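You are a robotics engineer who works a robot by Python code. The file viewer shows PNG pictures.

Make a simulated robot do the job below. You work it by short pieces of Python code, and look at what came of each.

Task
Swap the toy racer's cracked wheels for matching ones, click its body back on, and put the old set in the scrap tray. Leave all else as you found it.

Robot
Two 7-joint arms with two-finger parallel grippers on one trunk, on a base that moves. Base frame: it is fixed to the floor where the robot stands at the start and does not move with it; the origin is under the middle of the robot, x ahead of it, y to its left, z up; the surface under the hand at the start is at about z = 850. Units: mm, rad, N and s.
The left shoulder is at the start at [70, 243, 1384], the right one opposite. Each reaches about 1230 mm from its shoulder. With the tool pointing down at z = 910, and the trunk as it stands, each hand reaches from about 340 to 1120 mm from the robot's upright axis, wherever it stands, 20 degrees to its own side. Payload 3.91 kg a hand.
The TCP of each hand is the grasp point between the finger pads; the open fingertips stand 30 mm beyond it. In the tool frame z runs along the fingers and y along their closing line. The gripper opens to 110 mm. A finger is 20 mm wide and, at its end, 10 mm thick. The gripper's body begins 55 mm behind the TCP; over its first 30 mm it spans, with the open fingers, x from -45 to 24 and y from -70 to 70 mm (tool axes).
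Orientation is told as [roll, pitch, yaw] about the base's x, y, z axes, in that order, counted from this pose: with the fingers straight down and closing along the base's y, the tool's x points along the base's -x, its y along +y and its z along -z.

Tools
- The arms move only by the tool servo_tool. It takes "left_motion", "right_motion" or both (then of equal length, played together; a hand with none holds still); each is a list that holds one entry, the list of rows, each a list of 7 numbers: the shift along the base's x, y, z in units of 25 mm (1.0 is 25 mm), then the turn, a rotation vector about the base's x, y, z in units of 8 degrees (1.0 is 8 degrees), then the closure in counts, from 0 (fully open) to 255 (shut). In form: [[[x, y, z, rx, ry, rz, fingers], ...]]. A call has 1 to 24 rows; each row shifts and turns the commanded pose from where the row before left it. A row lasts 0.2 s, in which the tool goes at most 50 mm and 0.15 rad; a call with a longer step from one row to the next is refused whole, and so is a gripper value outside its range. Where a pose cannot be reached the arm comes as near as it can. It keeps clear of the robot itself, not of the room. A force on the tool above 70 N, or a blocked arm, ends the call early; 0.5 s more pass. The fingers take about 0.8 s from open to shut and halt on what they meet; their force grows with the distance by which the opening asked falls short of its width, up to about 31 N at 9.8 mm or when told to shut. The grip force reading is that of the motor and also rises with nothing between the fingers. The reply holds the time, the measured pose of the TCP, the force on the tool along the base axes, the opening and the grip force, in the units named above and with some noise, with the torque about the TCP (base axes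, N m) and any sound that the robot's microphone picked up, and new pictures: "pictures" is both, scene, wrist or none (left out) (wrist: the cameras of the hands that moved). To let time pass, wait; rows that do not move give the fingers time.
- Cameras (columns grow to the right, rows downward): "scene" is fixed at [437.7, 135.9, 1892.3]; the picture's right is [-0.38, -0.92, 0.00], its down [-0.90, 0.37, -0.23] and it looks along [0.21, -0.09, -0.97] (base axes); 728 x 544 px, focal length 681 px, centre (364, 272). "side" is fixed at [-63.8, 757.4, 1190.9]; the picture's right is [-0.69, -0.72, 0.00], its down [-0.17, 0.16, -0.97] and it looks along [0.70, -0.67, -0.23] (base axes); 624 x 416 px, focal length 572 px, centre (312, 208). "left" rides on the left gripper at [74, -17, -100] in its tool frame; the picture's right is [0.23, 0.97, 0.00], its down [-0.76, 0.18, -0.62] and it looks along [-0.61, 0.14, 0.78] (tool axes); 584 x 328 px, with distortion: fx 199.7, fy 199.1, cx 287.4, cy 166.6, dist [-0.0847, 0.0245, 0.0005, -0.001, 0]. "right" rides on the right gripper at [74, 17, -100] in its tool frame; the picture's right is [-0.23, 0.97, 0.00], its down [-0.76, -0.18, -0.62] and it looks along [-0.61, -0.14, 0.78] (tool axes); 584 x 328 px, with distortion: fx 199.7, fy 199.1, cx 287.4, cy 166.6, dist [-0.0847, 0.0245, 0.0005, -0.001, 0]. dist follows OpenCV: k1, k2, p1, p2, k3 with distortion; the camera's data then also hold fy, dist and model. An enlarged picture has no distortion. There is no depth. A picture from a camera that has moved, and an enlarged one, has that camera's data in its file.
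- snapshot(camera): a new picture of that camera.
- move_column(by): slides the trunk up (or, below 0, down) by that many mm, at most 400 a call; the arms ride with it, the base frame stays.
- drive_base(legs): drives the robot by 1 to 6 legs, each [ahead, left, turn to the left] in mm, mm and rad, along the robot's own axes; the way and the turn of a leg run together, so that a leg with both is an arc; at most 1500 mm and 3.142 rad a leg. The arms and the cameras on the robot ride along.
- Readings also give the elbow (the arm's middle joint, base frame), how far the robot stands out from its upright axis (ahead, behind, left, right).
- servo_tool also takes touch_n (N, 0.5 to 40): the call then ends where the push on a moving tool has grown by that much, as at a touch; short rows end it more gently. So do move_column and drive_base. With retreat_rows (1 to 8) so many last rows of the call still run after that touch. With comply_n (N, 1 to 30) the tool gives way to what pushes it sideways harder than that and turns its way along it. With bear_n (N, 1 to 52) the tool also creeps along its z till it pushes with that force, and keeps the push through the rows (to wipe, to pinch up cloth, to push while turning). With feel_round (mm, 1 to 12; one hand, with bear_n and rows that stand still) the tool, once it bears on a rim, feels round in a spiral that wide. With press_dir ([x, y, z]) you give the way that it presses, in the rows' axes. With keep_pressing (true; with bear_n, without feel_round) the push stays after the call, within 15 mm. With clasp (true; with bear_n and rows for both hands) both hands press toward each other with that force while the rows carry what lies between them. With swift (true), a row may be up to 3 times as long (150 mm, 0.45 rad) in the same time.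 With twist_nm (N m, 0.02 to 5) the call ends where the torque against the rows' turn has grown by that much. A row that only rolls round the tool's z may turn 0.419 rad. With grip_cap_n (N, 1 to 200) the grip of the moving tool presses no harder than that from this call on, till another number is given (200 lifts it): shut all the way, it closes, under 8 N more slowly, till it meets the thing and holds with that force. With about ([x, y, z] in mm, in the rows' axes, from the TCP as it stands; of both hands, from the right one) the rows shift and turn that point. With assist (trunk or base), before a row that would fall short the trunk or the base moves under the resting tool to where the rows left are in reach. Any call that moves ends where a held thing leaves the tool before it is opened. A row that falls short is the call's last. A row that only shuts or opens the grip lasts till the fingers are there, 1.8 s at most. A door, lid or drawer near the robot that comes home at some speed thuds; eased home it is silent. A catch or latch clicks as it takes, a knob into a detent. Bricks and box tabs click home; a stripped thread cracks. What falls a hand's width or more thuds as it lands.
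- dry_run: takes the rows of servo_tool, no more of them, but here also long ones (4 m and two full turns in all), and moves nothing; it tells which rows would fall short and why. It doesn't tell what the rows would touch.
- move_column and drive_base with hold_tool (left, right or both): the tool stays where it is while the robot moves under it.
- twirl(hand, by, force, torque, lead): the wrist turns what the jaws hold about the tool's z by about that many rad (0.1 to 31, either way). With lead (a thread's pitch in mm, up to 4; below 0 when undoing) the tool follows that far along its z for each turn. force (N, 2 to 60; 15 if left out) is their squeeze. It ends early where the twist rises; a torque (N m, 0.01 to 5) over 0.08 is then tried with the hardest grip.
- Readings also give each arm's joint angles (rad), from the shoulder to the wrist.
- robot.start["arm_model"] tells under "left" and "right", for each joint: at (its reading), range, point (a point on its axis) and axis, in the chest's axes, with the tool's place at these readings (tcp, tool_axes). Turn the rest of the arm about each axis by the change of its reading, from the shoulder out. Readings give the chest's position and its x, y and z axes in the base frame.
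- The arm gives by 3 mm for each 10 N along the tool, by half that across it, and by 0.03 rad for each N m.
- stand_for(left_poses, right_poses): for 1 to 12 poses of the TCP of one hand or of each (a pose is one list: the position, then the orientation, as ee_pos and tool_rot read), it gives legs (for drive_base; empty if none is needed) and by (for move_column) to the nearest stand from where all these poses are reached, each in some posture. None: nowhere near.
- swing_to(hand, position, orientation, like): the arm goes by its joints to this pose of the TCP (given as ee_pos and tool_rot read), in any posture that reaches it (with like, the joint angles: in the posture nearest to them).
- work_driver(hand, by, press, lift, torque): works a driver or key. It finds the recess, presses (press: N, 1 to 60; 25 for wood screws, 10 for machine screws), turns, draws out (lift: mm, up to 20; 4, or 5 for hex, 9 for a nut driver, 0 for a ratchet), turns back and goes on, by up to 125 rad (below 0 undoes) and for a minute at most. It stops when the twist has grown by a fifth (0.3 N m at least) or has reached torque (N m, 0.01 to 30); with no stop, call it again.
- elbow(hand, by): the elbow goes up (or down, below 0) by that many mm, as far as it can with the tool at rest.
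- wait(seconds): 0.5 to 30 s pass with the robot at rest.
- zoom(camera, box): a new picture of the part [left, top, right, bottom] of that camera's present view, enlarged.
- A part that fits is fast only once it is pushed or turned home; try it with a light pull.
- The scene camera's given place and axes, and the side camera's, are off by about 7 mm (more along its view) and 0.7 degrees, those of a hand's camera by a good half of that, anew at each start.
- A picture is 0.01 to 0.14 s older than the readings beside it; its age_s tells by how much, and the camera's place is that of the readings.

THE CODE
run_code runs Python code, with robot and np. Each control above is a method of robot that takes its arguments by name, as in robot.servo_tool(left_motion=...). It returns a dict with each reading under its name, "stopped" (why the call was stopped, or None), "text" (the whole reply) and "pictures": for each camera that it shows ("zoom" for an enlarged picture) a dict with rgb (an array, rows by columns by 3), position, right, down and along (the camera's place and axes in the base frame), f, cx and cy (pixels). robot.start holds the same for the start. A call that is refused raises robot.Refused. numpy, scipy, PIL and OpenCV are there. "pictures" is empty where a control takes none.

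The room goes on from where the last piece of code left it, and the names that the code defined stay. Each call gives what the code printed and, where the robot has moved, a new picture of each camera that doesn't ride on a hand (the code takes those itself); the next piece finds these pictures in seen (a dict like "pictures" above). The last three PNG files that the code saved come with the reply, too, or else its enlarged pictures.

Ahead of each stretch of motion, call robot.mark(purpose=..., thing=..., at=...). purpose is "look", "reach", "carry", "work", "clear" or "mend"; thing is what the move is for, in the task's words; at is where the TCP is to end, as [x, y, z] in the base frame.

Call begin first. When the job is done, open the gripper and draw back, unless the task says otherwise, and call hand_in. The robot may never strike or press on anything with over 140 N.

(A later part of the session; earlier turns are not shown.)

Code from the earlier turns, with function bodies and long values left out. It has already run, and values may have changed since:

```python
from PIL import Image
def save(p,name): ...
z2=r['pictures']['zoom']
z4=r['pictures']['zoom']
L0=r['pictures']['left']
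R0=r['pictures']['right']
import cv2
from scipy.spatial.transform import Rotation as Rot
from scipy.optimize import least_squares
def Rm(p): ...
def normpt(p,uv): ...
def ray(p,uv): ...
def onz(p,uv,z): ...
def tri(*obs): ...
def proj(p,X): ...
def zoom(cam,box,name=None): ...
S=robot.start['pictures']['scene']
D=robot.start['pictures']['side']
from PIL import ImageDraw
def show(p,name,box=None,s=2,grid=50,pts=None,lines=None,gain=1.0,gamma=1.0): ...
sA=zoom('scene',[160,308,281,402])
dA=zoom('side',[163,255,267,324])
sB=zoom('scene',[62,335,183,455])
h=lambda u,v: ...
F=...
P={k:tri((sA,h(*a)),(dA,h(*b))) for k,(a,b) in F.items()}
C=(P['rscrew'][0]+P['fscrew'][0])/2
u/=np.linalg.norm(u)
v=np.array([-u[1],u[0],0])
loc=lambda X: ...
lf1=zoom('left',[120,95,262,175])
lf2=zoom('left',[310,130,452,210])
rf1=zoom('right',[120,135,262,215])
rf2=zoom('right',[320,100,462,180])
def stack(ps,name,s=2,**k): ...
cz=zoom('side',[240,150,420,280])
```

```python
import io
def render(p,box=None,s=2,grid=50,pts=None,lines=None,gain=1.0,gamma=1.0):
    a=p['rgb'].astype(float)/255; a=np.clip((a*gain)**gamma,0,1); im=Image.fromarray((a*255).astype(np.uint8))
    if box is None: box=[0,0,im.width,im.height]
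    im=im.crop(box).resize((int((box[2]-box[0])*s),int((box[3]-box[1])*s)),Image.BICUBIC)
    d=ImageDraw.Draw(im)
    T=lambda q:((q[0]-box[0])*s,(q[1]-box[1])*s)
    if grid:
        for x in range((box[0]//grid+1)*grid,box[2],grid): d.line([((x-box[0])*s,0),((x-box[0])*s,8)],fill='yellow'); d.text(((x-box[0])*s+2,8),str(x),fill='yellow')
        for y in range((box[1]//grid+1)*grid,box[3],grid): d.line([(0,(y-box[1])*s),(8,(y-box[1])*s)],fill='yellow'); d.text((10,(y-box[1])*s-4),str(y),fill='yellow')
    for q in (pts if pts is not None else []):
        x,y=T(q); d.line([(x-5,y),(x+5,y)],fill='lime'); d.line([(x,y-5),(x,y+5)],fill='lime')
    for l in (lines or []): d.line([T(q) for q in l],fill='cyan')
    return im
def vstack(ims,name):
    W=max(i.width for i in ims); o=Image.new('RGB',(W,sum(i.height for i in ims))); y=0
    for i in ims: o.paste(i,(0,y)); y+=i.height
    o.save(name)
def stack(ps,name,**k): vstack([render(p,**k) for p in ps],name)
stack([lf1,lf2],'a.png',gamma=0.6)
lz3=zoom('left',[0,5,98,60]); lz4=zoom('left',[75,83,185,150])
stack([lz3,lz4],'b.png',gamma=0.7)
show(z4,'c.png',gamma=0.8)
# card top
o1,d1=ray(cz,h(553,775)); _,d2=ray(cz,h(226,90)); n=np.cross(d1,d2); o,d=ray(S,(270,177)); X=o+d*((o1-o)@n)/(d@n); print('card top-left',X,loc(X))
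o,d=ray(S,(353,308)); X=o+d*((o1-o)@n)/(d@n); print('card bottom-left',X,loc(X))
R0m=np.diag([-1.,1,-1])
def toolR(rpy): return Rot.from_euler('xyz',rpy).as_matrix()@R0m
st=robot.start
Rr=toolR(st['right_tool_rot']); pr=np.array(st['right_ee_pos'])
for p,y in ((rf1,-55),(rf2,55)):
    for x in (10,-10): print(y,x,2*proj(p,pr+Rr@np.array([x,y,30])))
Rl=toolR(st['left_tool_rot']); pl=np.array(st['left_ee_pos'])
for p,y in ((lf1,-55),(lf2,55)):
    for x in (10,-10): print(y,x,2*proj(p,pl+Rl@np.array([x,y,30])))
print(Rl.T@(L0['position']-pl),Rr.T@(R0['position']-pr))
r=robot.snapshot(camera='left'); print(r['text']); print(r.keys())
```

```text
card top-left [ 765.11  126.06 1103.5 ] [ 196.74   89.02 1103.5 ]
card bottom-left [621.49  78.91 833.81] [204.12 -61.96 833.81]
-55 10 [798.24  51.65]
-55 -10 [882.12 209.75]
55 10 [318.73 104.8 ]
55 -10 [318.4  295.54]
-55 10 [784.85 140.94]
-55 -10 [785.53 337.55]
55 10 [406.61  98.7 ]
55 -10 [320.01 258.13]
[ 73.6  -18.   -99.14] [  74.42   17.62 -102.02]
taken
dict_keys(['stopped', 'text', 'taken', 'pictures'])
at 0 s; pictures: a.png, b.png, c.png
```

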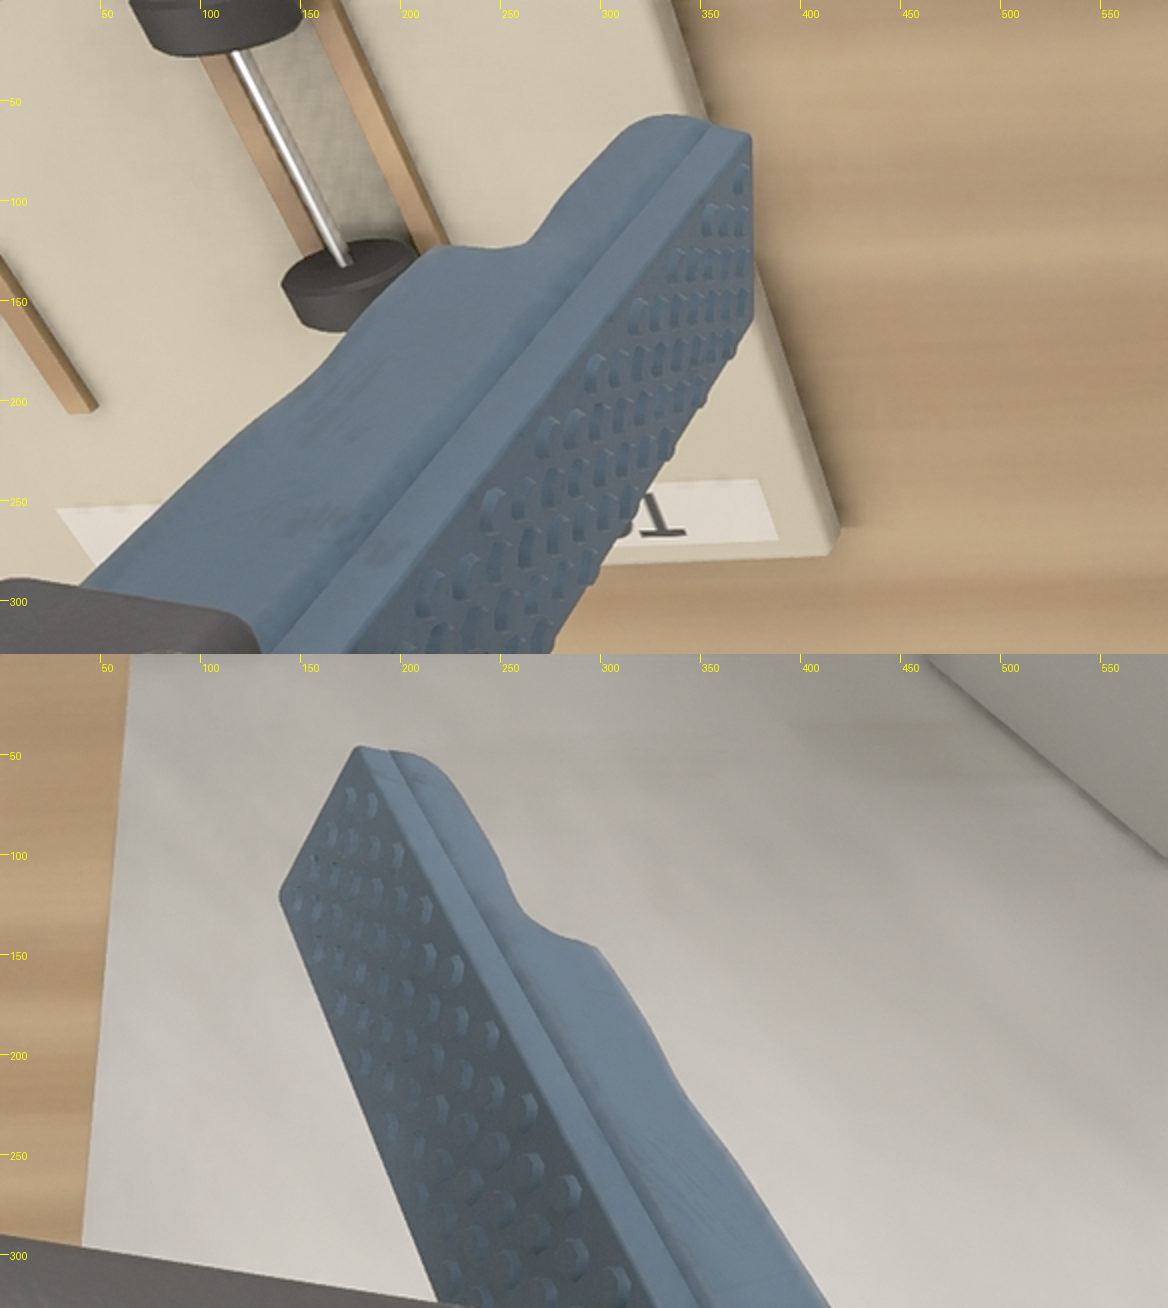

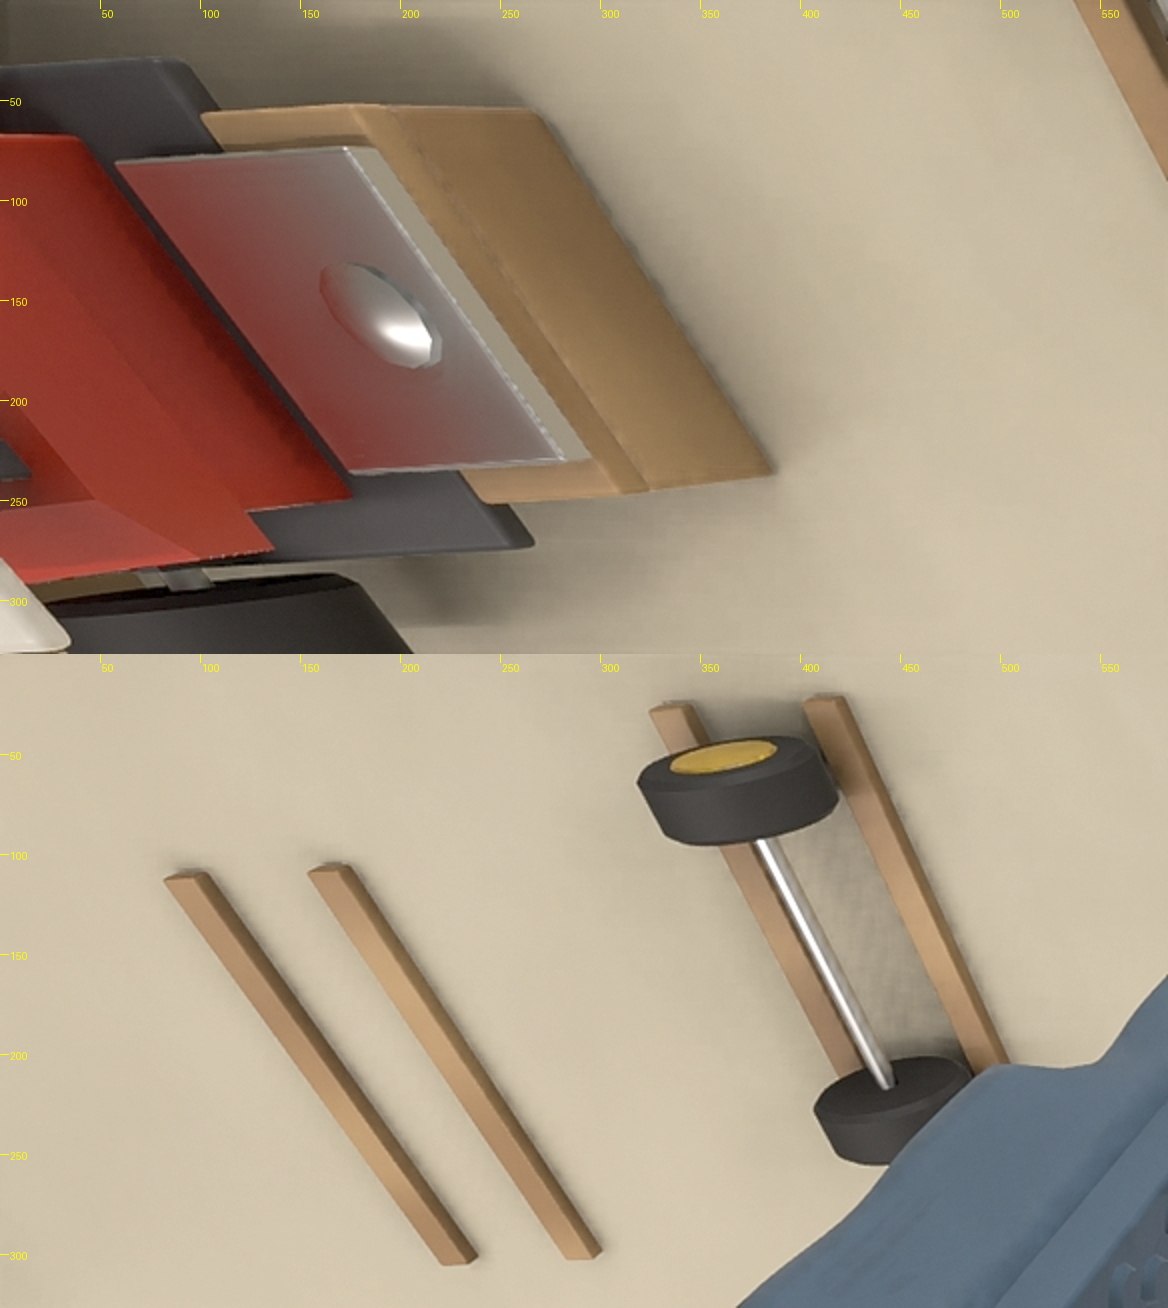

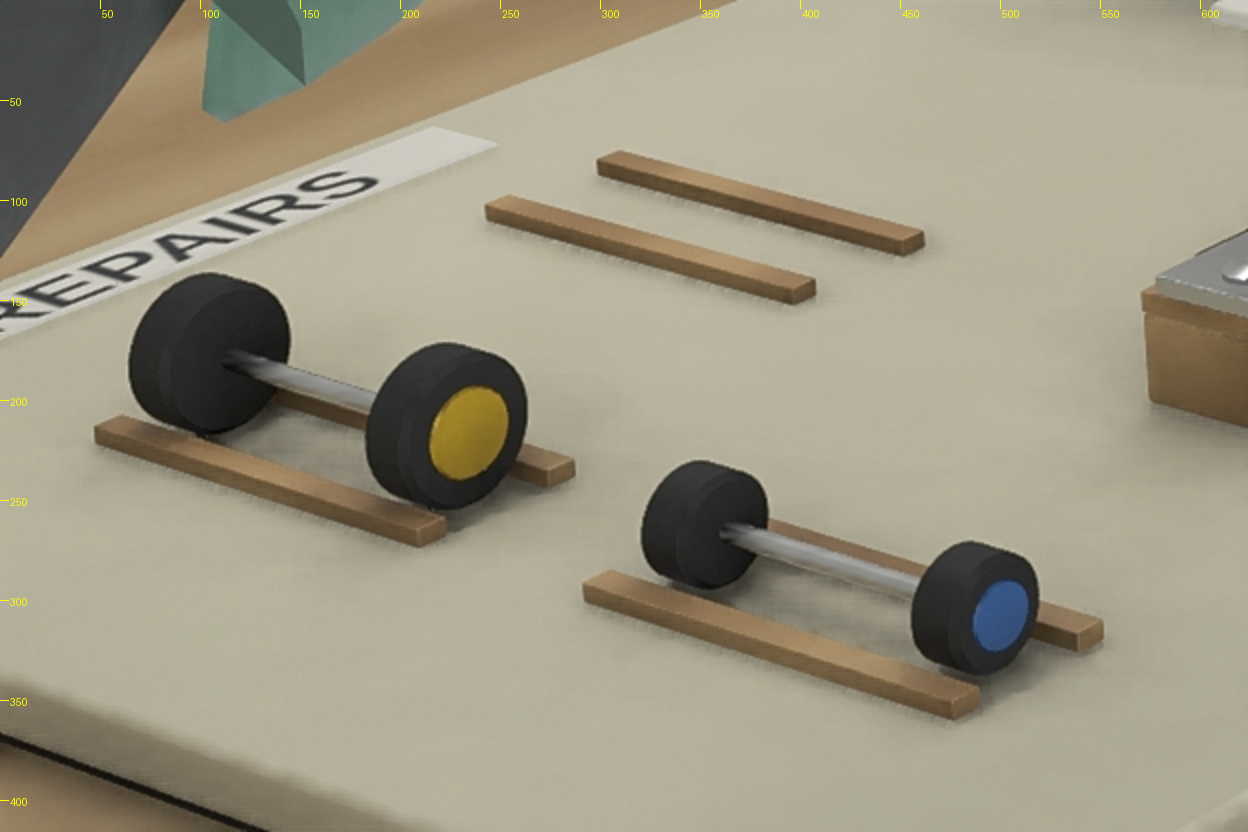

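```python
OBS=[]  # (camname, pic, pointname, uv, sigma_px)
def add(cam,p,d,s=2,dy=0,sig=1.0):
    for k,q in d.items(): OBS.append((cam,{a:b for a,b in p.items() if a!='rgb'},k,(q[0]/s,(q[1]-dy)/s),sig))
add('scene',sA,{k:a for k,(a,b) in F.items() if k not in('blk_tf',)}); add('side',dA,{k:b for k,(a,b) in F.items() if k not in('blk_tf',)})
add('left',lz3,{'rplate_nr':(346,148),'rplate_fr':(566,459),'jig_bn':(538,113),'jig_bf':(774,473)},sig=2)
add('side',dA,{'jig_bn':(274,785),'jig_bf':(81,733)})
add('left',lz4,{'yhub':(723,757),'An':(183,876.5),'Af':(456.5,1264),'Bn':(326.5,869),'Bf':(581.5,1258.5),'Cn':(667.5,709),'Dn':(821.5,699.5),'yax_f':(887,1085)},dy=654)
add('side',z4,{'Af':(608,155),'An':(912.5,235.5),'Bf':(496.5,200),'Bn':(804,284),'Cn':(562,465),'Dn':(433,523.5),'yhub':(469,433),'yax_f':(228,359)})
add('scene',z2,{'Af':(371,54),'An':(448,165),'Bf':(332,82)},s=1)
add('scene',sB,{'Bn':(926,93.5),'Cn':(676.5,420),'Dn':(565.5,502.5),'yhub':(586,437),'yax_f':(422,198)})
FING=[] # cam, pic, sx, sy, opening, uv
for cam,p,sy,a,b in (('left',lf1,-1,(752,134),(753,322)),('left',lf2,1,(357,90),(278,241)),('right',rf1,-1,(739,82),(826,238)),('right',rf2,1,(326,123),(324,313))):
    FING.append((cam,p,1,sy,110,h(*a))); FING.append((cam,p,-1,sy,110,h(*b)))
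MOUNT={'left':(Rl.T@Rm(L0),Rl.T@(L0['position']-pl)),'right':(Rr.T@Rm(R0),Rr.T@(R0['position']-pr))}
LEVEL=[['An','Af','Bn','Bf','Cn','Dn'],['rplate_nr','rplate_fr','fplate_nf'],['rscrew','fscrew'],['hub_r','hub_f'],['ch_rn','ch_fn']]
CAMS=['scene','side','left','right']
def corr(p,dl):
    q=dict(p); R=Rm(p); R2=R@Rot.from_rotvec(dl[3:]).as_matrix()
    q['position']=np.array(p['position'])+R@dl[:3]; q['right'],q['down'],q['along']=R2.T; return q
def BA(verbose=True):
    global DL,PT
    cnt={}
    for o in OBS: cnt.setdefault(o[2],[]).append(o)
    names=[k for k in cnt if len(cnt[k])>1]; idx={k:i for i,k in enumerate(names)}
    obs=[o for o in OBS if o[2] in idx]
    X0=np.array([tri(*[(o[1],o[3]) for o in cnt[k]])[0] for k in names])
    N=np.array([normpt(o[1],o[3])[:2] for o in obs]); Rs=np.array([Rm(o[1]) for o in obs]); Ps=np.array([o[1]['position'] for o in obs])
    ci=np.array([CAMS.index(o[0]) for o in obs]); pi=np.array([idx[o[2]] for o in obs]); W=np.array([o[1]['f']/o[4] for o in obs])
    keys=[]; vi=[]
    for o in obs:
        if o[0] in('scene','side'): vi.append(-1); continue
        for j,(c,pp) in enumerate(keys):
            if c==o[0] and np.linalg.norm(pp-o[1]['position'])<1.5: vi.append(j);break
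        else: keys.append((o[0],o[1]['position'])); vi.append(len(keys)-1)
    vi=np.array(vi); nv=len(keys)
    FN=[normpt(f[1],f[5])[:2] for f in FING]
    def res(x,parts=False):
        dl=x[:24].reshape(4,6); g=x[24:27]; V=np.vstack([x[27:27+6*nv].reshape(nv,6),np.zeros(6)]); X=x[27+6*nv:].reshape(-1,3)
        dd=dl[ci]+V[vi]; Rd=Rot.from_rotvec(dd[:,3:]).as_matrix()
        c=np.einsum('nji,nj->ni',Rs,X[pi]-Ps)-dd[:,:3]; c=np.einsum('nji,nj->ni',Rd,c)
        r1=((c[:,:2]/c[:,2:]-N)*W[:,None])
        r2=[]
        for f,n in zip(FING,FN):
            Rmn,tm=MOUNT[f[0]]; d=dl[CAMS.index(f[0])]
            c=Rot.from_rotvec(d[3:]).as_matrix().T@(Rmn.T@(np.array([f[2]*(9.7+g[0]),f[3]*(f[4]/2+0.3+g[1]),30+g[2]])-tm)-d[:3])
            r2.append((c[:2]/c[2]-n)*f[1]['f']/1.2)
        pri=np.concatenate([dl[0]/[5,5,8,.009,.009,.009],dl[1]/[5,5,8,.009,.009,.009],dl[2]/[3,3,4,.006,.006,.006],dl[3]/[3,3,4,.006,.006,.006],g/[.5,.7,.5],(V[:-1]/[.25,.25,.25,.001,.001,.001]).ravel()])
        r3=[]
        for G in LEVEL:
            z=np.array([X[idx[k],2] for k in G if k in idx]); r3+=list((z-z.mean())/0.15)
        if parts: return r1,np.array(r2)
        return np.concatenate([r1.ravel(),np.ravel(r2),pri,r3])
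    x0=np.concatenate([np.zeros(27+6*nv),X0.ravel()])
    s=least_squares(res,x0,x_scale='jac',loss='soft_l1',f_scale=2)
    DL=dict(zip(CAMS,s.x[:24].reshape(4,6))); PT=dict(zip(names,s.x[27+6*nv:].reshape(-1,3)))
    r1,r2=res(s.x,True); cov=np.linalg.inv(s.jac.T@s.jac); sd=np.sqrt(np.diag(cov))[27+6*nv:].reshape(-1,3)
    if verbose:
        for c in CAMS: print(c,DL[c][:3],np.degrees(DL[c][3:]))
        print('g',s.x[24:27],'rms',np.sqrt((r1**2).mean()),np.sqrt((r2**2).mean()),'sd',sd[idx['rscrew']])
        print('views',s.x[27:27+6*nv].reshape(nv,6)*[1,1,1,1000,1000,1000])
        for o,r in zip(obs,r1):
            if np.abs(r).max()>2.5: print('  bad',o[0],o[2],r)
def carframe():
    global C,u,v
    C=(PT['rscrew']+PT['fscrew'])/2; u=PT['fscrew']-PT['rscrew']; u[2]=0; u/=np.linalg.norm(u); v=np.array([-u[1],u[0],0]); print('car',C,np.degrees(np.arctan2(u[1],u[0])))
BA(); carframe()
for k in ['hub_f','hub_r','six','ch_rn','roof_rn','blk_tr','jig_bn','yhub','yax_f','Cn']: print(k,PT[k],loc(PT[k]))
```

```text
scene [ -0.28   1.79 -10.81] [-0.14 -0.27 -0.36]
side [-3.8   0.95  4.53] [0.37 0.25 0.03]
left [ 3.41  1.67 -3.49] [-0.03  0.17 -0.03]
right [ 2.24 -3.2   7.33] [0.05 0.15 0.02]
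g [-0.09  0.17 -0.03] rms 0.3950373302215144 0.3278552437882742 sd [1.47 2.01 2.93]
views [[-0.01 -0.01  0.    0.01 -0.02 -0.11]]
car [619.91 297.88 883.02] -74.13163634974539
hub_f [602.64 251.91 880.21] [ 39.49 -29.18 880.21]
hub_r [580.76 328.23 880.26] [-39.9  -29.36 880.26]
six [601.26 292.84 889.79] [ -0.26 -19.32 889.79]
ch_rn [582.33 362.87 878.25] [-72.79 -18.38 878.25]
roof_rn [605.53 310.71 913.82] [-16.27 -10.32 913.82]
blk_tr [591.76 301.92 878.33] [-11.58 -25.97 878.33]
jig_bn [581.98 378.14 861.97] [-87.58 -14.54 861.97]
yhub [644.03 471.62 872.65] [-160.52   70.71  872.65]
yax_f [691.98 485.37 872.8 ] [-160.64  120.59  872.8 ]
Cn [642.83 459.69 864.15] [-149.38   66.29  864.15]
at 0 s; pictures: none, as the robot has not moved
```

```python
from scipy.interpolate import CubicSpline, PchipInterpolator
CMD={'left':[np.array(st['left_ee_pos'],float),0.0,0.0],'right':[np.array(st['right_ee_pos'],float),0.0,0.0]} # pos, yaw deg, closure
cl=lambda mm:255*(1-mm/110)
def plan(hand,wps,n,ease=True,start=None):
    """wps: list of (pos,yaw_deg,closure). smooth path, n rows"""
    W=[start or CMD[hand]]+[[np.array(w[0],float),w[1],w[2]] for w in wps]
    Pp=np.array([w[0] for w in W]); Y=np.array([w[1] for w in W],float); G=np.array([w[2] for w in W],float)
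    s=np.r_[0,np.cumsum(np.maximum(np.linalg.norm(np.diff(Pp,axis=0),axis=1),1e-3))]; s/=s[-1]
    if ease and n>2:
        m=(np.arange(n)+.5)/n; w=np.minimum(1,np.minimum(m,1-m)/0.25); w=np.sin(w*np.pi/2); t=np.r_[0,np.cumsum(w)]/w.sum()
    else: t=np.linspace(0,1,n+1)
    t=np.clip(t,0,1)
    X=PchipInterpolator(s,Pp)(t); y=PchipInterpolator(s,Y)(t); g=np.interp(t,s,G)
    rows=[[*map(float,(X[i+1]-X[i])/25),0.,0.,float((y[i+1]-y[i])/8),float(np.clip(round(g[i+1]),0,255))] for i in range(n)]
    return rows,X
def commit(hand,rows):
    a=np.array(rows); CMD[hand]=[CMD[hand][0]+25*a[:,:3].sum(0),CMD[hand][1]+8*a[:,5].sum(),a[-1,6]]
def go(left=None,right=None,quiet=False,**k):
    global last
    kw={}
    if left is not None: kw['left_motion']=[left]
    if right is not None: kw['right_motion']=[right]
    last=robot.servo_tool(**kw,**k)
    if left is not None: commit('left',left)
    if right is not None: commit('right',right)
    if not quiet: print(last['text']); print('stopped:',last['stopped'],'CMD',CMD)
    return last
hd=np.degrees(np.arctan2(u[1],u[0])); YR=hd+180; YL=hd
rowsR,X=plan('right',[((918,-72,1085),0,0),((885,15,1162),20,20),((805,150,1175),55,60),((705,255,1115),88,100),((638,294,1045),YR,cl(62)),((C[0],C[1],975),YR,cl(62))],20)
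print(np.c_[X,np.array([loc(x)[:2] for x in X])]); print(np.abs(np.array(rowsR)).max(0), np.linalg.norm(np.array(rowsR)[:,:3],axis=1).max()*25)
r=robot.dry_run(right_motion=[rowsR]); print(r['text'])
```

```text
[[ 918.5   -84.8  1013.7   449.74  182.58]
 [ 918.5   -84.65 1020.94  449.59  182.61]
 [ 918.43  -82.73 1041.32  447.73  183.08]
 [ 918.2   -76.58 1070.23  441.75  184.53]
 [ 916.41  -64.14 1101.    429.3   186.22]
 [ 906.41  -35.68 1133.56  399.19  184.37]
 [ 891.53    0.22 1157.2   360.58  179.88]
 [ 875.8    34.36 1165.39  323.45  174.09]
 [ 856.15   71.11 1170.26  282.72  165.23]
 [ 833.56  108.58 1173.53  240.51  153.75]
 [ 809.79  143.52 1174.96  200.39  140.44]
 [ 785.27  175.1  1170.8   163.32  125.49]
 [ 758.68  205.63 1156.24  126.68  108.26]
 [ 731.16  233.21 1135.78   92.62   89.33]
 [ 703.94  255.78 1114.18   63.47   69.32]
 [ 674.12  275.63 1089.87   36.22   46.07]
 [ 646.93  290.59 1060.5    14.4    24.  ]
 [ 632.14  295.46 1030.24    5.67   11.1 ]
 [ 623.98  297.3  1001.91    1.67    3.75]
 [ 620.62  297.84  982.06    0.23    0.67]
 [ 619.91  297.88  975.     -0.      0.  ]]
[  1.19   1.5    1.3    0.     0.     1.21 111.  ] 45.492618594489194
every row is in reach
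at 0 s; pictures: scene, side
```

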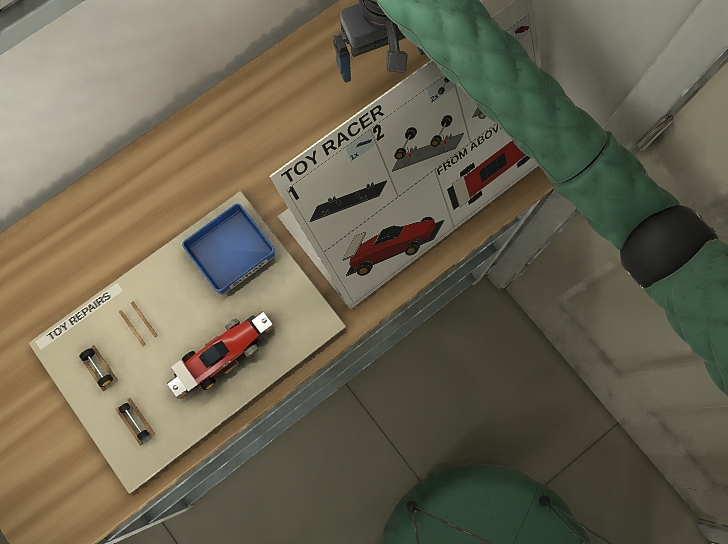

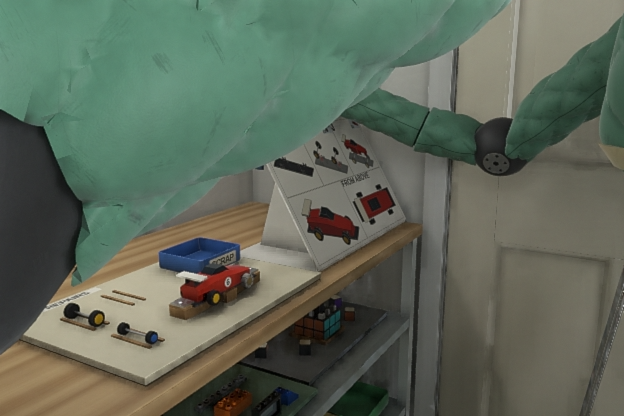

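```python
rowsR,X=plan('right',[((918,-72,1085),0,0),((885,15,1162),22,20),((805,150,1175),55,60),((705,255,1115),88,100),((638,294,1045),103,cl(62)),((C[0],C[1],975),YR,cl(62))],23)
print(np.abs(np.array(rowsR)).max(0))
robot.mark(purpose='reach',thing="racer's body",at=[float(C[0]),float(C[1]),913.])
r=go(right=rowsR,pictures='wrist'); R1=r['pictures']['right']; r1=r; show(R1,'a.png',gamma=0.7)
```

```text
[  1.02   1.31   1.11   0.     0.     1.08 111.  ]
Traceback (most recent call last):
  File "code12", line 4, in <module>
    r=go(right=rowsR,pictures='wrist'); R1=r['pictures']['right']; r1=r; show(R1,'a.png',gamma=0.7)
  File "code11", line 23, in go
    last=robot.servo_tool(**kw,**k)
Refused: row 7 steps farther than a row can; nothing moved
at 0 s; pictures: scene, side
```

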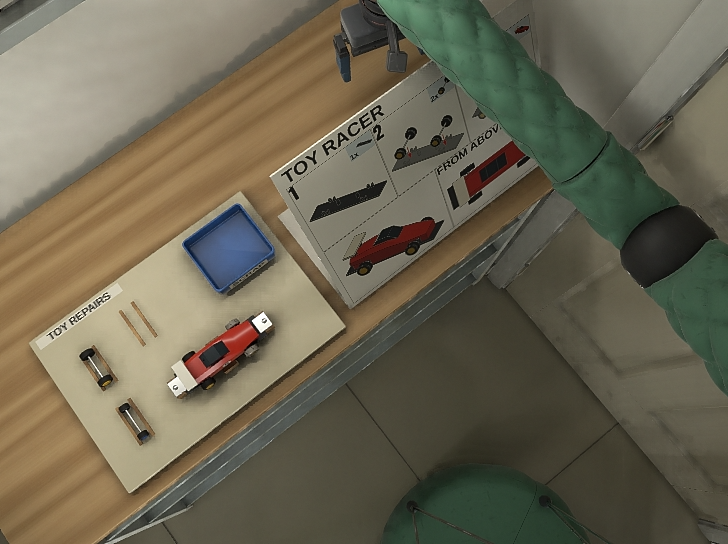

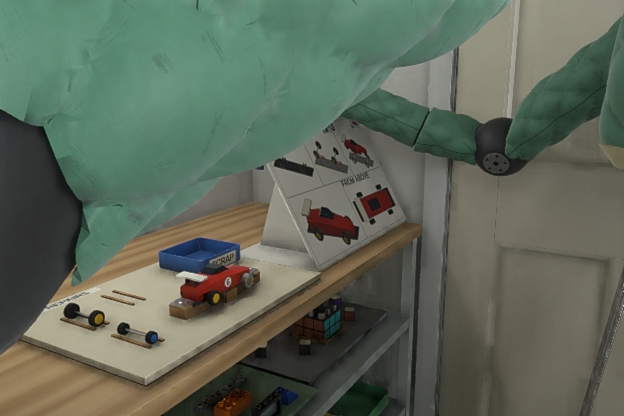

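```python
rowsR,X=plan('right',[((918,-72,1085),0,0),((885,15,1162),20,20),((805,150,1175),53,60),((705,255,1115),85,100),((638,294,1045),102,cl(62)),((C[0],C[1],975),YR,cl(62))],24)
print(np.abs(np.array(rowsR)).max(0))
robot.mark(purpose='reach',thing="racer's body",at=[float(C[0]),float(C[1]),913.])
r=go(right=rowsR,pictures='wrist'); R1=r['pictures']['right']; r1=r; show(R1,'a.png',gamma=0.7)
```

```text
[  1.01   1.25   1.08   0.     0.     0.95 111.  ]
t: 1.5
left_ee_pos: [599.5, 647.2, 1023.7]
left_tool_rot: [-0.003, 0.005, -0.001]
left_wrist_force: [-0.7, 0.6, 0.0]
left_moment: [-0.04, -0.01, 0.0]
left_opening: 110.2
left_gripper_force: 0.0
left_joint angles: [-0.024, 1.173, 0.035, 1.874, 1.185, -1.689, 0.267]
left_elbow: [101.3, 741.3, 1175.1]
right_ee_pos: [917.6, -75.3, 1065.4]
right_tool_rot: [-0.005, -0.002, 0.003]
right_wrist_force: [-0.5, 0.2, -0.9]
right_moment: [-0.03, -0.01, 0.0]
right_opening: 109.8
right_gripper_force: 0.0
right_joint angles: [0.916, 0.204, -0.642, 1.344, 0.675, -1.99, 0.609]
right_elbow: [514.1, -330.7, 1086.5]
right joints allow a turn about the tool's z of: [2.443, -3.84]
the right forearm leant on something, up to 53 N
trunk travel left (down, up): [-829.0, 111.0]
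robot x, y, heading: [2.4, -0.1, 0.003]
stands out: [983.0, 270.0, 837.0, 420.0]
chest position: [11.7, 6.4, 1383.0]
chest axes: [[1.0, -0.0002, -0.0084], [0.0001, 1.0, -0.0048], [0.0084, 0.0048, 1.0]]
stops so far: 1
stopped in row 5 (right hand): the arm was blocked (forearm on something outside); the commanded pose is now the measured one
stopped: stopped in row 5 (right hand): the arm was blocked (forearm on something outside); the commanded pose is now the measured one CMD {'left': [array([ 600.8,  649.7, 1023.9]), 0.0, 0.0], 'right': [array([619.91, 297.88, 975.  ]), np.float64(105.86836365025461), np.float64(111.0)]}
at 1 s; pictures: scene, side, a.png
```

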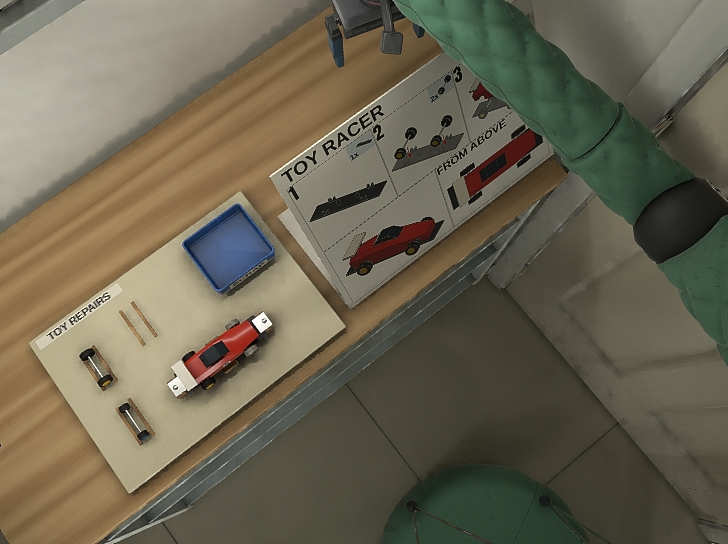

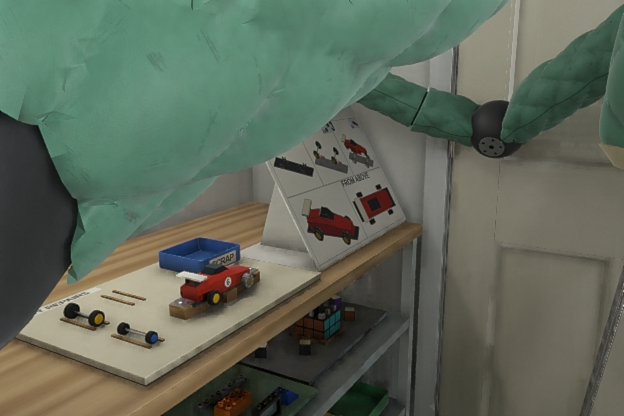

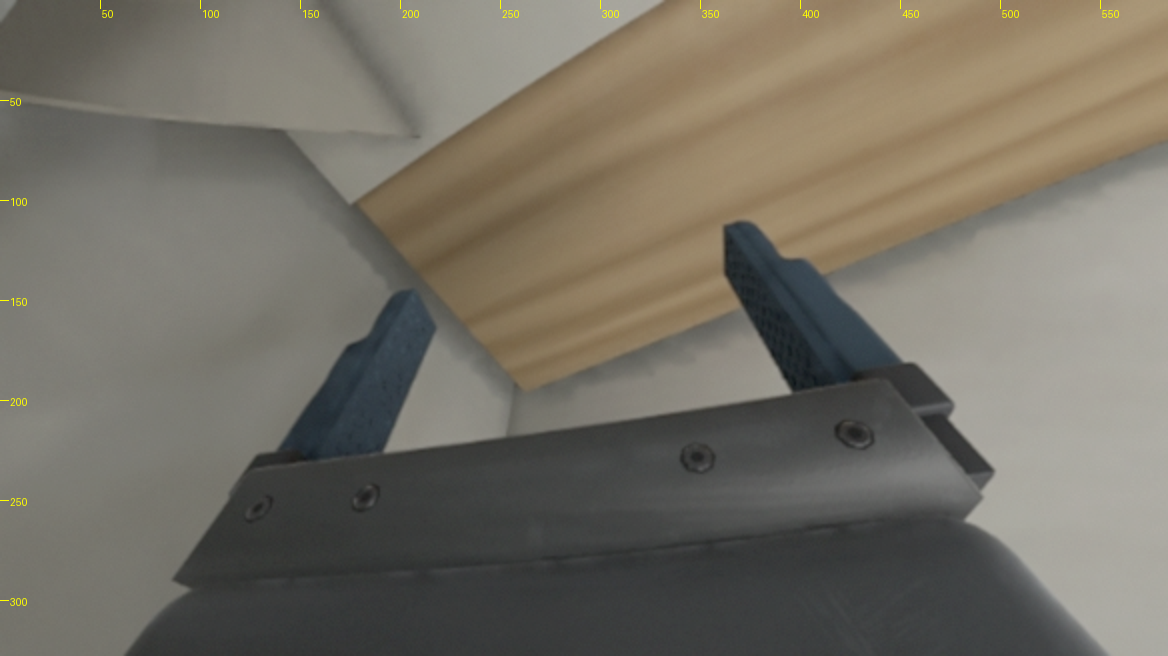

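```python
CMD['right']=[np.array(r1['right_ee_pos'],float),np.degrees(r1['right_tool_rot'][2]),0]
for q in [(505,290),(600,385),(715,503)]: X=onz(S,q,0); print('door foot',X,loc(X))
print('table corner',tri((seen['scene'],(568,172)),(cz,h(1214,478))))
print('elbow',loc(np.array(r1['right_elbow'])),loc(np.array(st['right_elbow'])))
e1=zoom('scene',[540,70,728,300],'a.png'); e2=zoom('side',[390,50,560,190],'b.png')
cz2=zoom('side',[240,150,420,280])
g=lambda p:cv2.cvtColor(p['rgb'],cv2.COLOR_RGB2GRAY).astype(np.float32)
print('card shift px',cv2.phaseCorrelate(g(cz)[100:380,150:540],g(cz2)[100:380,150:540]))
AM=robot.start['arm_model']
def fk(hand,q,r=None):
    m=AM[hand]; pts=np.array(m['point'],float); ax=np.array(m['axis'],float); tcp=np.array(m['tcp'],float); T=np.array(m['tool_axes'],float).T
    for i in range(7):
        R=Rot.from_rotvec(ax[i]/np.linalg.norm(ax[i])*(q[i]-m['at'][i])).as_matrix(); p=pts[i].copy()
        pts[i+1:]=(pts[i+1:]-p)@R.T+p; ax[i+1:]=ax[i+1:]@R.T; tcp=R@(tcp-p)+p; T=R@T
    r=r or last; A=np.array(r['chest axes']).T; c=np.array(r['chest position'])
    return pts@A.T+c,ax@A.T,A@tcp+c,A@T
def jac(hand,q):
    p,a,t,T=fk(hand,q); return np.vstack([np.cross(a,t-p).T/1000,a.T])
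q0=np.array(st['right_joint angles']); q1=np.array(r1['right_joint angles'])
print(fk('right',q1)[0],fk('right',q1)[2])
J=jac('right',(q0+q1)/2); dq=q1-q0; mn=np.linalg.pinv(J)@J@dq; print('dq',dq*100,'minnorm',mn*100,'null',(dq-mn)*100)
```

```text
door foot [ 649.85 -384.31    0.  ] [ 664.38 -157.73    0.  ]
door foot [ 308.76 -512.29    0.  ] [ 694.22 -520.81    0.  ]
door foot [ -82.92 -653.06    0.  ] [ 722.53 -936.06    0.  ]
table corner (array([ 698.03, -334.67,  835.39]), [1.4, 1.4])
elbow [ 575.69 -273.65 1086.5 ] [ 556.1  -288.45 1049.  ]
card shift px ((-0.003863209825908598, 0.0028228306701407746), 0.987714731130335)
[[  70.09 -155.11 1383.88]
 [  70.08 -241.81 1383.9 ]
 [ 196.1  -274.7  1287.15]
 [ 511.8  -329.88 1082.35]
 [ 653.87 -258.11 1122.  ]
 [ 906.34  -79.5  1262.06]
 [ 906.74  -79.67 1207.05]] [ 907.94  -79.89 1072.03]
dq [ 7.3  3.5 -7.1  3.2 11.  -3.5  7.5] minnorm [ 4.03 -1.13  1.16  3.2   1.59 -7.03  2.13] null [ 3.27  4.63 -8.26  0.    9.41  3.53  5.37]
at 1 s; pictures: a.png, b.png
```

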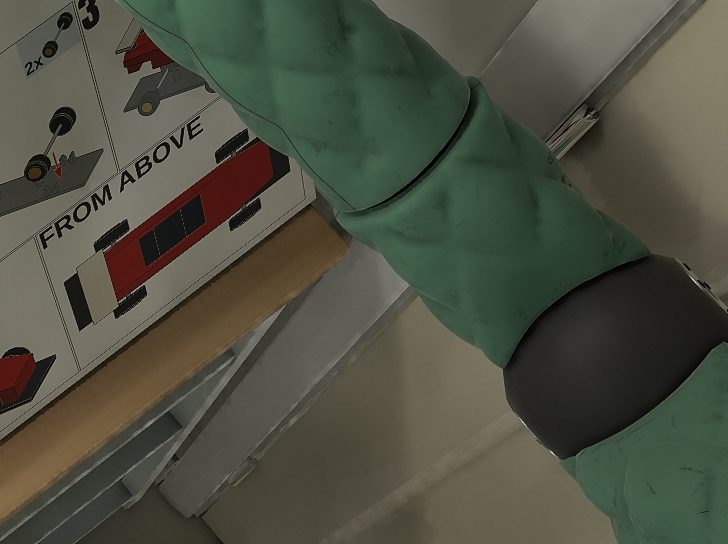

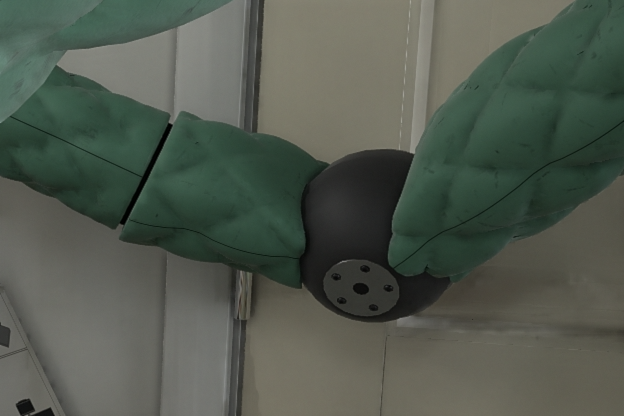

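```python
def sim(hand,rows,r=None):
    r=r or last; q=np.array(r[hand+'_joint angles']); p,a,t,T=fk(hand,q,r); off=np.array(r[hand+'_ee_pos'])-t
    rng=np.array(AM[hand]['range']); lo=np.minimum(rng[:,0]+0.02,q); hi=np.maximum(rng[:,1]-0.02,q); out=[]
    tt=t.copy(); TT=T.copy()
    for row in rows:
        tt=tt+25*np.array(row[:3]); TT=Rot.from_rotvec(np.radians(8*np.array(row[3:6]))).as_matrix()@TT
        for it in range(30):
            p,a,t,T=fk(hand,q,r); e=np.r_[(tt-t)/1000,Rot.from_matrix(TT@T.T).as_rotvec()]
            if np.abs(e).max()<1e-5: break
            J=np.vstack([np.cross(a,t-p).T/1000,a.T]); d=np.linalg.pinv(J)@e
            bad=((q<=lo+1e-9)&(d<0))|((q>=hi-1e-9)&(d>0))
            if bad.any(): J[:,bad]=0; d=np.linalg.pinv(J)@e
            q=np.clip(q+d,lo,hi)
        out.append((q.copy(),p.copy(),t+off))
    return out
def segd(a,b,c,d):
    s=np.linspace(0,1,60)[:,None]; A=a+(b-a)*s; B=c+(d-c)*s; return np.linalg.norm(A[:,None]-B[None],axis=2).min()
W=lambda a,b,z:np.array([*(C+a*u+b*v)[:2],z])
cTL,cTR,cBL=W(198,90,1113),W(625,90,1113),W(200,-62,850)
def report(hand,rows):
    for q,p,t in sim(hand,rows):
        cd=min(segd(p[3],p[5],cTL,cTR),segd(p[3],p[5],cTL,cBL)); hd_=min(segd(p[5],t-[0,0,30],cTL,cTR),segd(p[5],t-[0,0,30],cTL,cBL))
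        print('tcp',loc(t).round(0),'elbow',loc(p[3]).round(0),'fore-card %.0f hand-card %.0f'%(cd,hd_),q)
    a=np.array(rows); print('max step',np.linalg.norm(a[:,:3],axis=1).max()*25,np.abs(a[:,5]).max())
print('check of model on the first move',sim('right',[[0,9.5/25,51.7/25,0,0,0,0]],st)[0][0],q1)
rowsR,X=plan('right',[(W(330,195,1066),8,20),(W(200,195,1066),30,55),(W(90,150,1060),60,90),(W(25,65,1035),88,cl(62)),(W(0,0,975),YR,cl(62))],20)
report('right',rowsR); print(robot.dry_run(right_motion=[rowsR])['text'])
```

```text
check of model on the first move [ 0.92  0.21 -0.65  1.34  0.69 -1.98  0.62] [ 0.92  0.2  -0.64  1.34  0.68 -1.99  0.61]
tcp [ 435.  185. 1065.] elbow [ 571. -274. 1082.] fore-card 107 hand-card 91 [ 0.92  0.2  -0.65  1.34  0.67 -1.99  0.61]
tcp [ 420.  187. 1066.] elbow [ 563. -270. 1083.] fore-card 107 hand-card 93 [ 0.92  0.18 -0.65  1.34  0.67 -1.99  0.62]
tcp [ 395.  190. 1066.] elbow [ 550. -264. 1083.] fore-card 105 hand-card 96 [ 0.92  0.16 -0.67  1.33  0.67 -1.99  0.62]
tcp [ 365.  193. 1066.] elbow [ 534. -256. 1084.] fore-card 104 hand-card 98 [ 0.93  0.13 -0.69  1.33  0.67 -1.99  0.61]
tcp [ 331.  195. 1066.] elbow [ 517. -248. 1087.] fore-card 103 hand-card 101 [ 0.94  0.09 -0.72  1.32  0.67 -1.98  0.59]
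tcp [ 297.  197. 1066.] elbow [ 499. -240. 1090.] fore-card 103 hand-card 103 [ 0.95  0.06 -0.74  1.3   0.67 -1.97  0.55]
tcp [ 262.  198. 1066.] elbow [ 482. -232. 1095.] fore-card 103 hand-card 104 [ 0.96  0.02 -0.78  1.29  0.68 -1.96  0.5 ]
tcp [ 227.  198. 1066.] elbow [ 465. -225. 1100.] fore-card 104 hand-card 103 [ 0.97 -0.01 -0.81  1.27  0.69 -1.95  0.42]
tcp [ 195.  194. 1066.] elbow [ 450. -219. 1104.] fore-card 105 hand-card 100 [ 0.98 -0.04 -0.84  1.26  0.71 -1.94  0.34]
tcp [ 161.  186. 1065.] elbow [ 436. -216. 1107.] fore-card 107 hand-card 99 [ 0.99 -0.06 -0.88  1.26  0.73 -1.93  0.25]
tcp [ 127.  173. 1063.] elbow [ 424. -214. 1107.] fore-card 109 hand-card 105 [ 0.99 -0.08 -0.92  1.28  0.75 -1.93  0.15]
tcp [  97.  156. 1061.] elbow [ 416. -214. 1106.] fore-card 112 hand-card 117 [ 0.98 -0.1  -0.96  1.3   0.77 -1.92  0.05]
tcp [  74.  134. 1057.] elbow [ 412. -216. 1101.] fore-card 119 hand-card 129 [ 0.98 -0.1  -1.    1.34  0.8  -1.92 -0.04]
tcp [  51.  107. 1050.] elbow [ 410. -220. 1094.] fore-card 131 hand-card 146 [ 0.96 -0.1  -1.04  1.4   0.82 -1.92 -0.14]
tcp [  32.   79. 1041.] elbow [ 411. -226. 1085.] fore-card 145 hand-card 165 [ 0.95 -0.09 -1.09  1.45  0.83 -1.92 -0.22]
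tcp [  20.   53. 1028.] elbow [ 415. -232. 1076.] fore-card 158 hand-card 178 [ 0.93 -0.08 -1.13  1.5   0.85 -1.91 -0.3 ]
tcp [  11.   31. 1010.] elbow [ 419. -240. 1067.] fore-card 166 hand-card 188 [ 0.91 -0.07 -1.17  1.53  0.85 -1.9  -0.37]
tcp [  4.  14. 992.] elbow [ 422. -246. 1058.] fore-card 172 hand-card 194 [ 0.9  -0.06 -1.2   1.56  0.85 -1.88 -0.42]
tcp [  1.   4. 980.] elbow [ 424. -251. 1053.] fore-card 174 hand-card 198 [ 0.88 -0.05 -1.22  1.57  0.85 -1.86 -0.45]
tcp [  0.  -0. 975.] elbow [ 425. -252. 1051.] fore-card 175 hand-card 199 [ 0.88 -0.05 -1.23  1.57  0.85 -1.86 -0.46]
max step 36.23274464673042 1.1404182322148158
every row is in reach
at 1 s; pictures: scene, side
```

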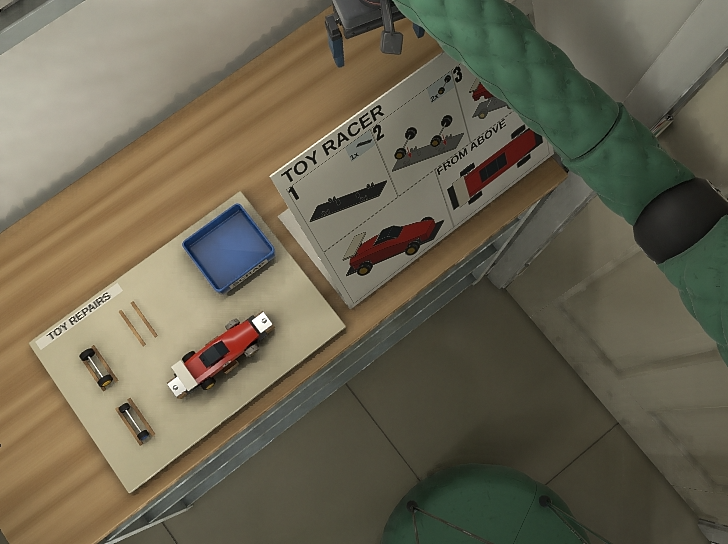

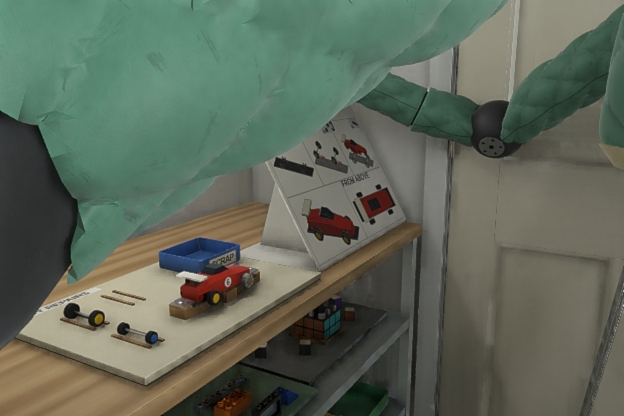

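```python
def go(left=None,right=None,quiet=False,**k):
    global last
    kw={}
    if left is not None: kw['left_motion']=[left]
    if right is not None: kw['right_motion']=[right]
    last=robot.servo_tool(**kw,**k)
    for hand,rows in (('left',left),('right',right)):
        if rows is None: continue
        commit(hand,rows)
        if last['stopped']: CMD[hand][0]=np.array(last[hand+'_ee_pos'],float); CMD[hand][1]=np.degrees(last[hand+'_tool_rot'][2])
    if not quiet: print(last['text']); print('CMD',CMD)
    return last
rowsR,X=plan('right',[(W(330,198,1065),10,20),(W(200,200,1065),32,55),(W(88,155,1060),60,90),(W(22,67,1035),86,cl(62)),(W(0,0,975),YR,cl(62))],21)
print(np.abs(np.array(rowsR)).max(0))
robot.mark(purpose='reach',thing="racer's body",at=[float(C[0]),float(C[1]),913.])
r=go(right=rowsR,pictures='wrist'); R1=r['pictures']['right']; r1=r; show(R1,'a.png',gamma=0.7)
```

```text
[  1.28   1.32   0.71   0.     0.     1.   111.  ]
t: 3.1
left_ee_pos: [600.0, 648.7, 1022.0]
left_tool_rot: [-0.003, 0.005, 0.0]
left_wrist_force: [0.2, 0.4, 0.7]
left_moment: [-0.03, -0.01, -0.01]
left_opening: 110.2
left_gripper_force: 0.0
left_joint angles: [-0.03, 1.173, 0.038, 1.873, 1.187, -1.686, 0.264]
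left_elbow: [101.9, 740.9, 1174.5]
right_ee_pos: [915.8, -64.5, 1062.8]
right_tool_rot: [-0.008, -0.001, 0.004]
right_wrist_force: [-0.8, 0.8, 0.0]
right_moment: [-0.05, -0.01, -0.02]
right_opening: 107.0
right_gripper_force: 0.0
right_joint angles: [0.904, 0.176, -0.618, 1.344, 0.635, -2.004, 0.597]
right_elbow: [511.0, -315.6, 1074.7]
right joints allow a turn about the tool's z of: [2.443, -3.84]
the right forearm leant on something, up to 68 N
trunk travel left (down, up): [-829.0, 111.0]
robot x, y, heading: [2.4, -0.3, 0.003]
stands out: [981.0, 270.0, 837.0, 404.0]
chest position: [11.8, 5.9, 1383.1]
chest axes: [[1.0, -0.0003, -0.0085], [0.0003, 1.0, -0.0046], [0.0085, 0.0045, 1.0]]
hardest press of base, trunk or arm so far: 60 N
stops so far: 2
stopped in row 3 (right hand): the arm was blocked (forearm on something outside); the commanded pose is now the measured one
CMD {'left': [array([ 600.8,  649.7, 1023.9]), 0.0, 0.0], 'right': [array([ 915.8,  -64.5, 1062.8]), np.float64(0.2291831180523293), np.float64(111.0)]}
at 3 s; hardest press of base, trunk or arm so far: 60 N; pictures: scene, side, a.png
```

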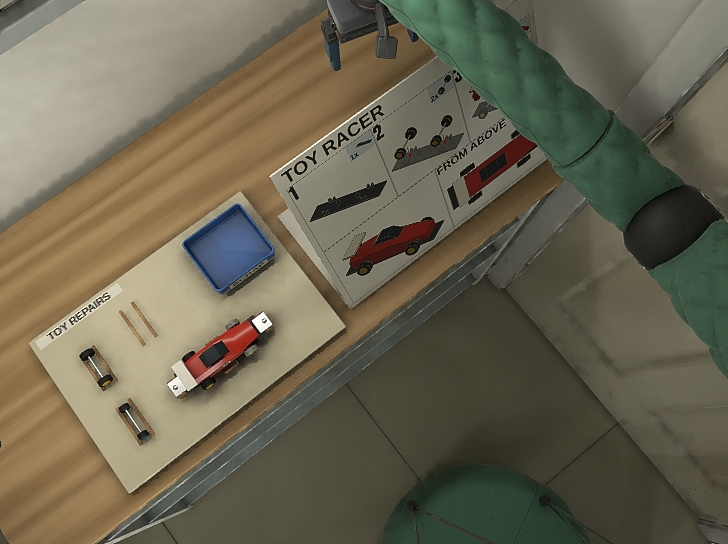

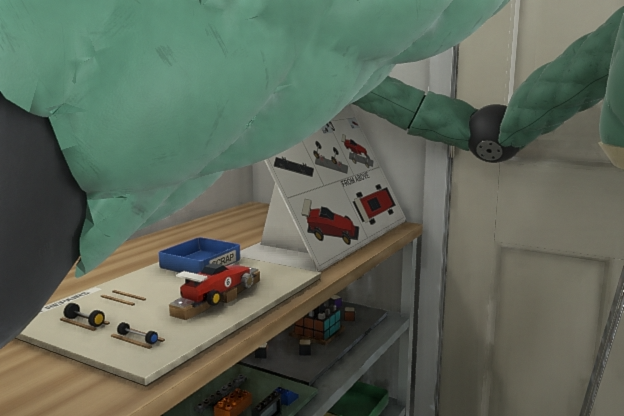

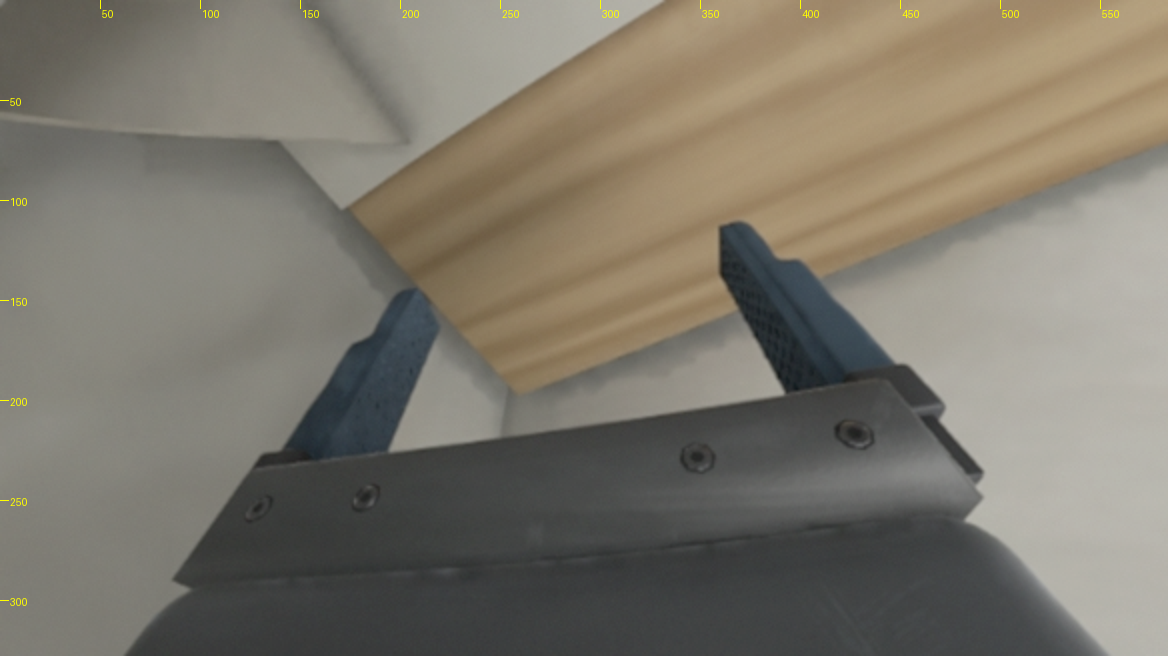

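```python
CMD['right'][2]=cl(107)
Lc=robot.snapshot(camera='left')['pictures']['left']; show(Lc,'a.png',gamma=0.7)
zoom('scene',[0,0,160,120],'b.png'); zoom('scene',[300,0,460,120],'c.png')
Sc=corr(S,DL['scene'])
for q in [(505,290),(600,385),(715,503)]: X=onz(Sc,q,0); print('door foot',X,loc(X))
Lk=corr(Lc,DL['left'])
for n,q,z in [('table end',(333,30),850),('table end',(326,150),850),('wall foot',(392,100),0),('wall foot',(403,20),0),('stool',(355,80),450)]: print(n,onz(Lk,q,z))
print(ray(Lk,(530,220)),ray(Lk,(584,185)))
```

```text
door foot [ 648.61 -375.74    0.  ] [ 655.79 -156.57    0.  ]
door foot [ 307.05 -506.69    0.  ] [ 688.36 -520.93    0.  ]
door foot [ -85.17 -650.82    0.  ] [ 719.76 -937.61    0.  ]
table end [526.31 691.39 850.  ]
table end [689.13 740.19 850.  ]
wall foot [ 770.68 1320.3     0.  ]
wall foot [ 405.56 1169.93    0.  ]
stool [643.08 890.97 450.  ]
(array([ 525.39,  636.24, 1125.47]), array([ 0.31,  0.88, -0.36])) (array([ 525.39,  636.24, 1125.47]), array([ 0.17,  0.91, -0.39]))
at 3 s; hardest press of base, trunk or arm so far: 60 N; pictures: a.png, b.png, c.png
```

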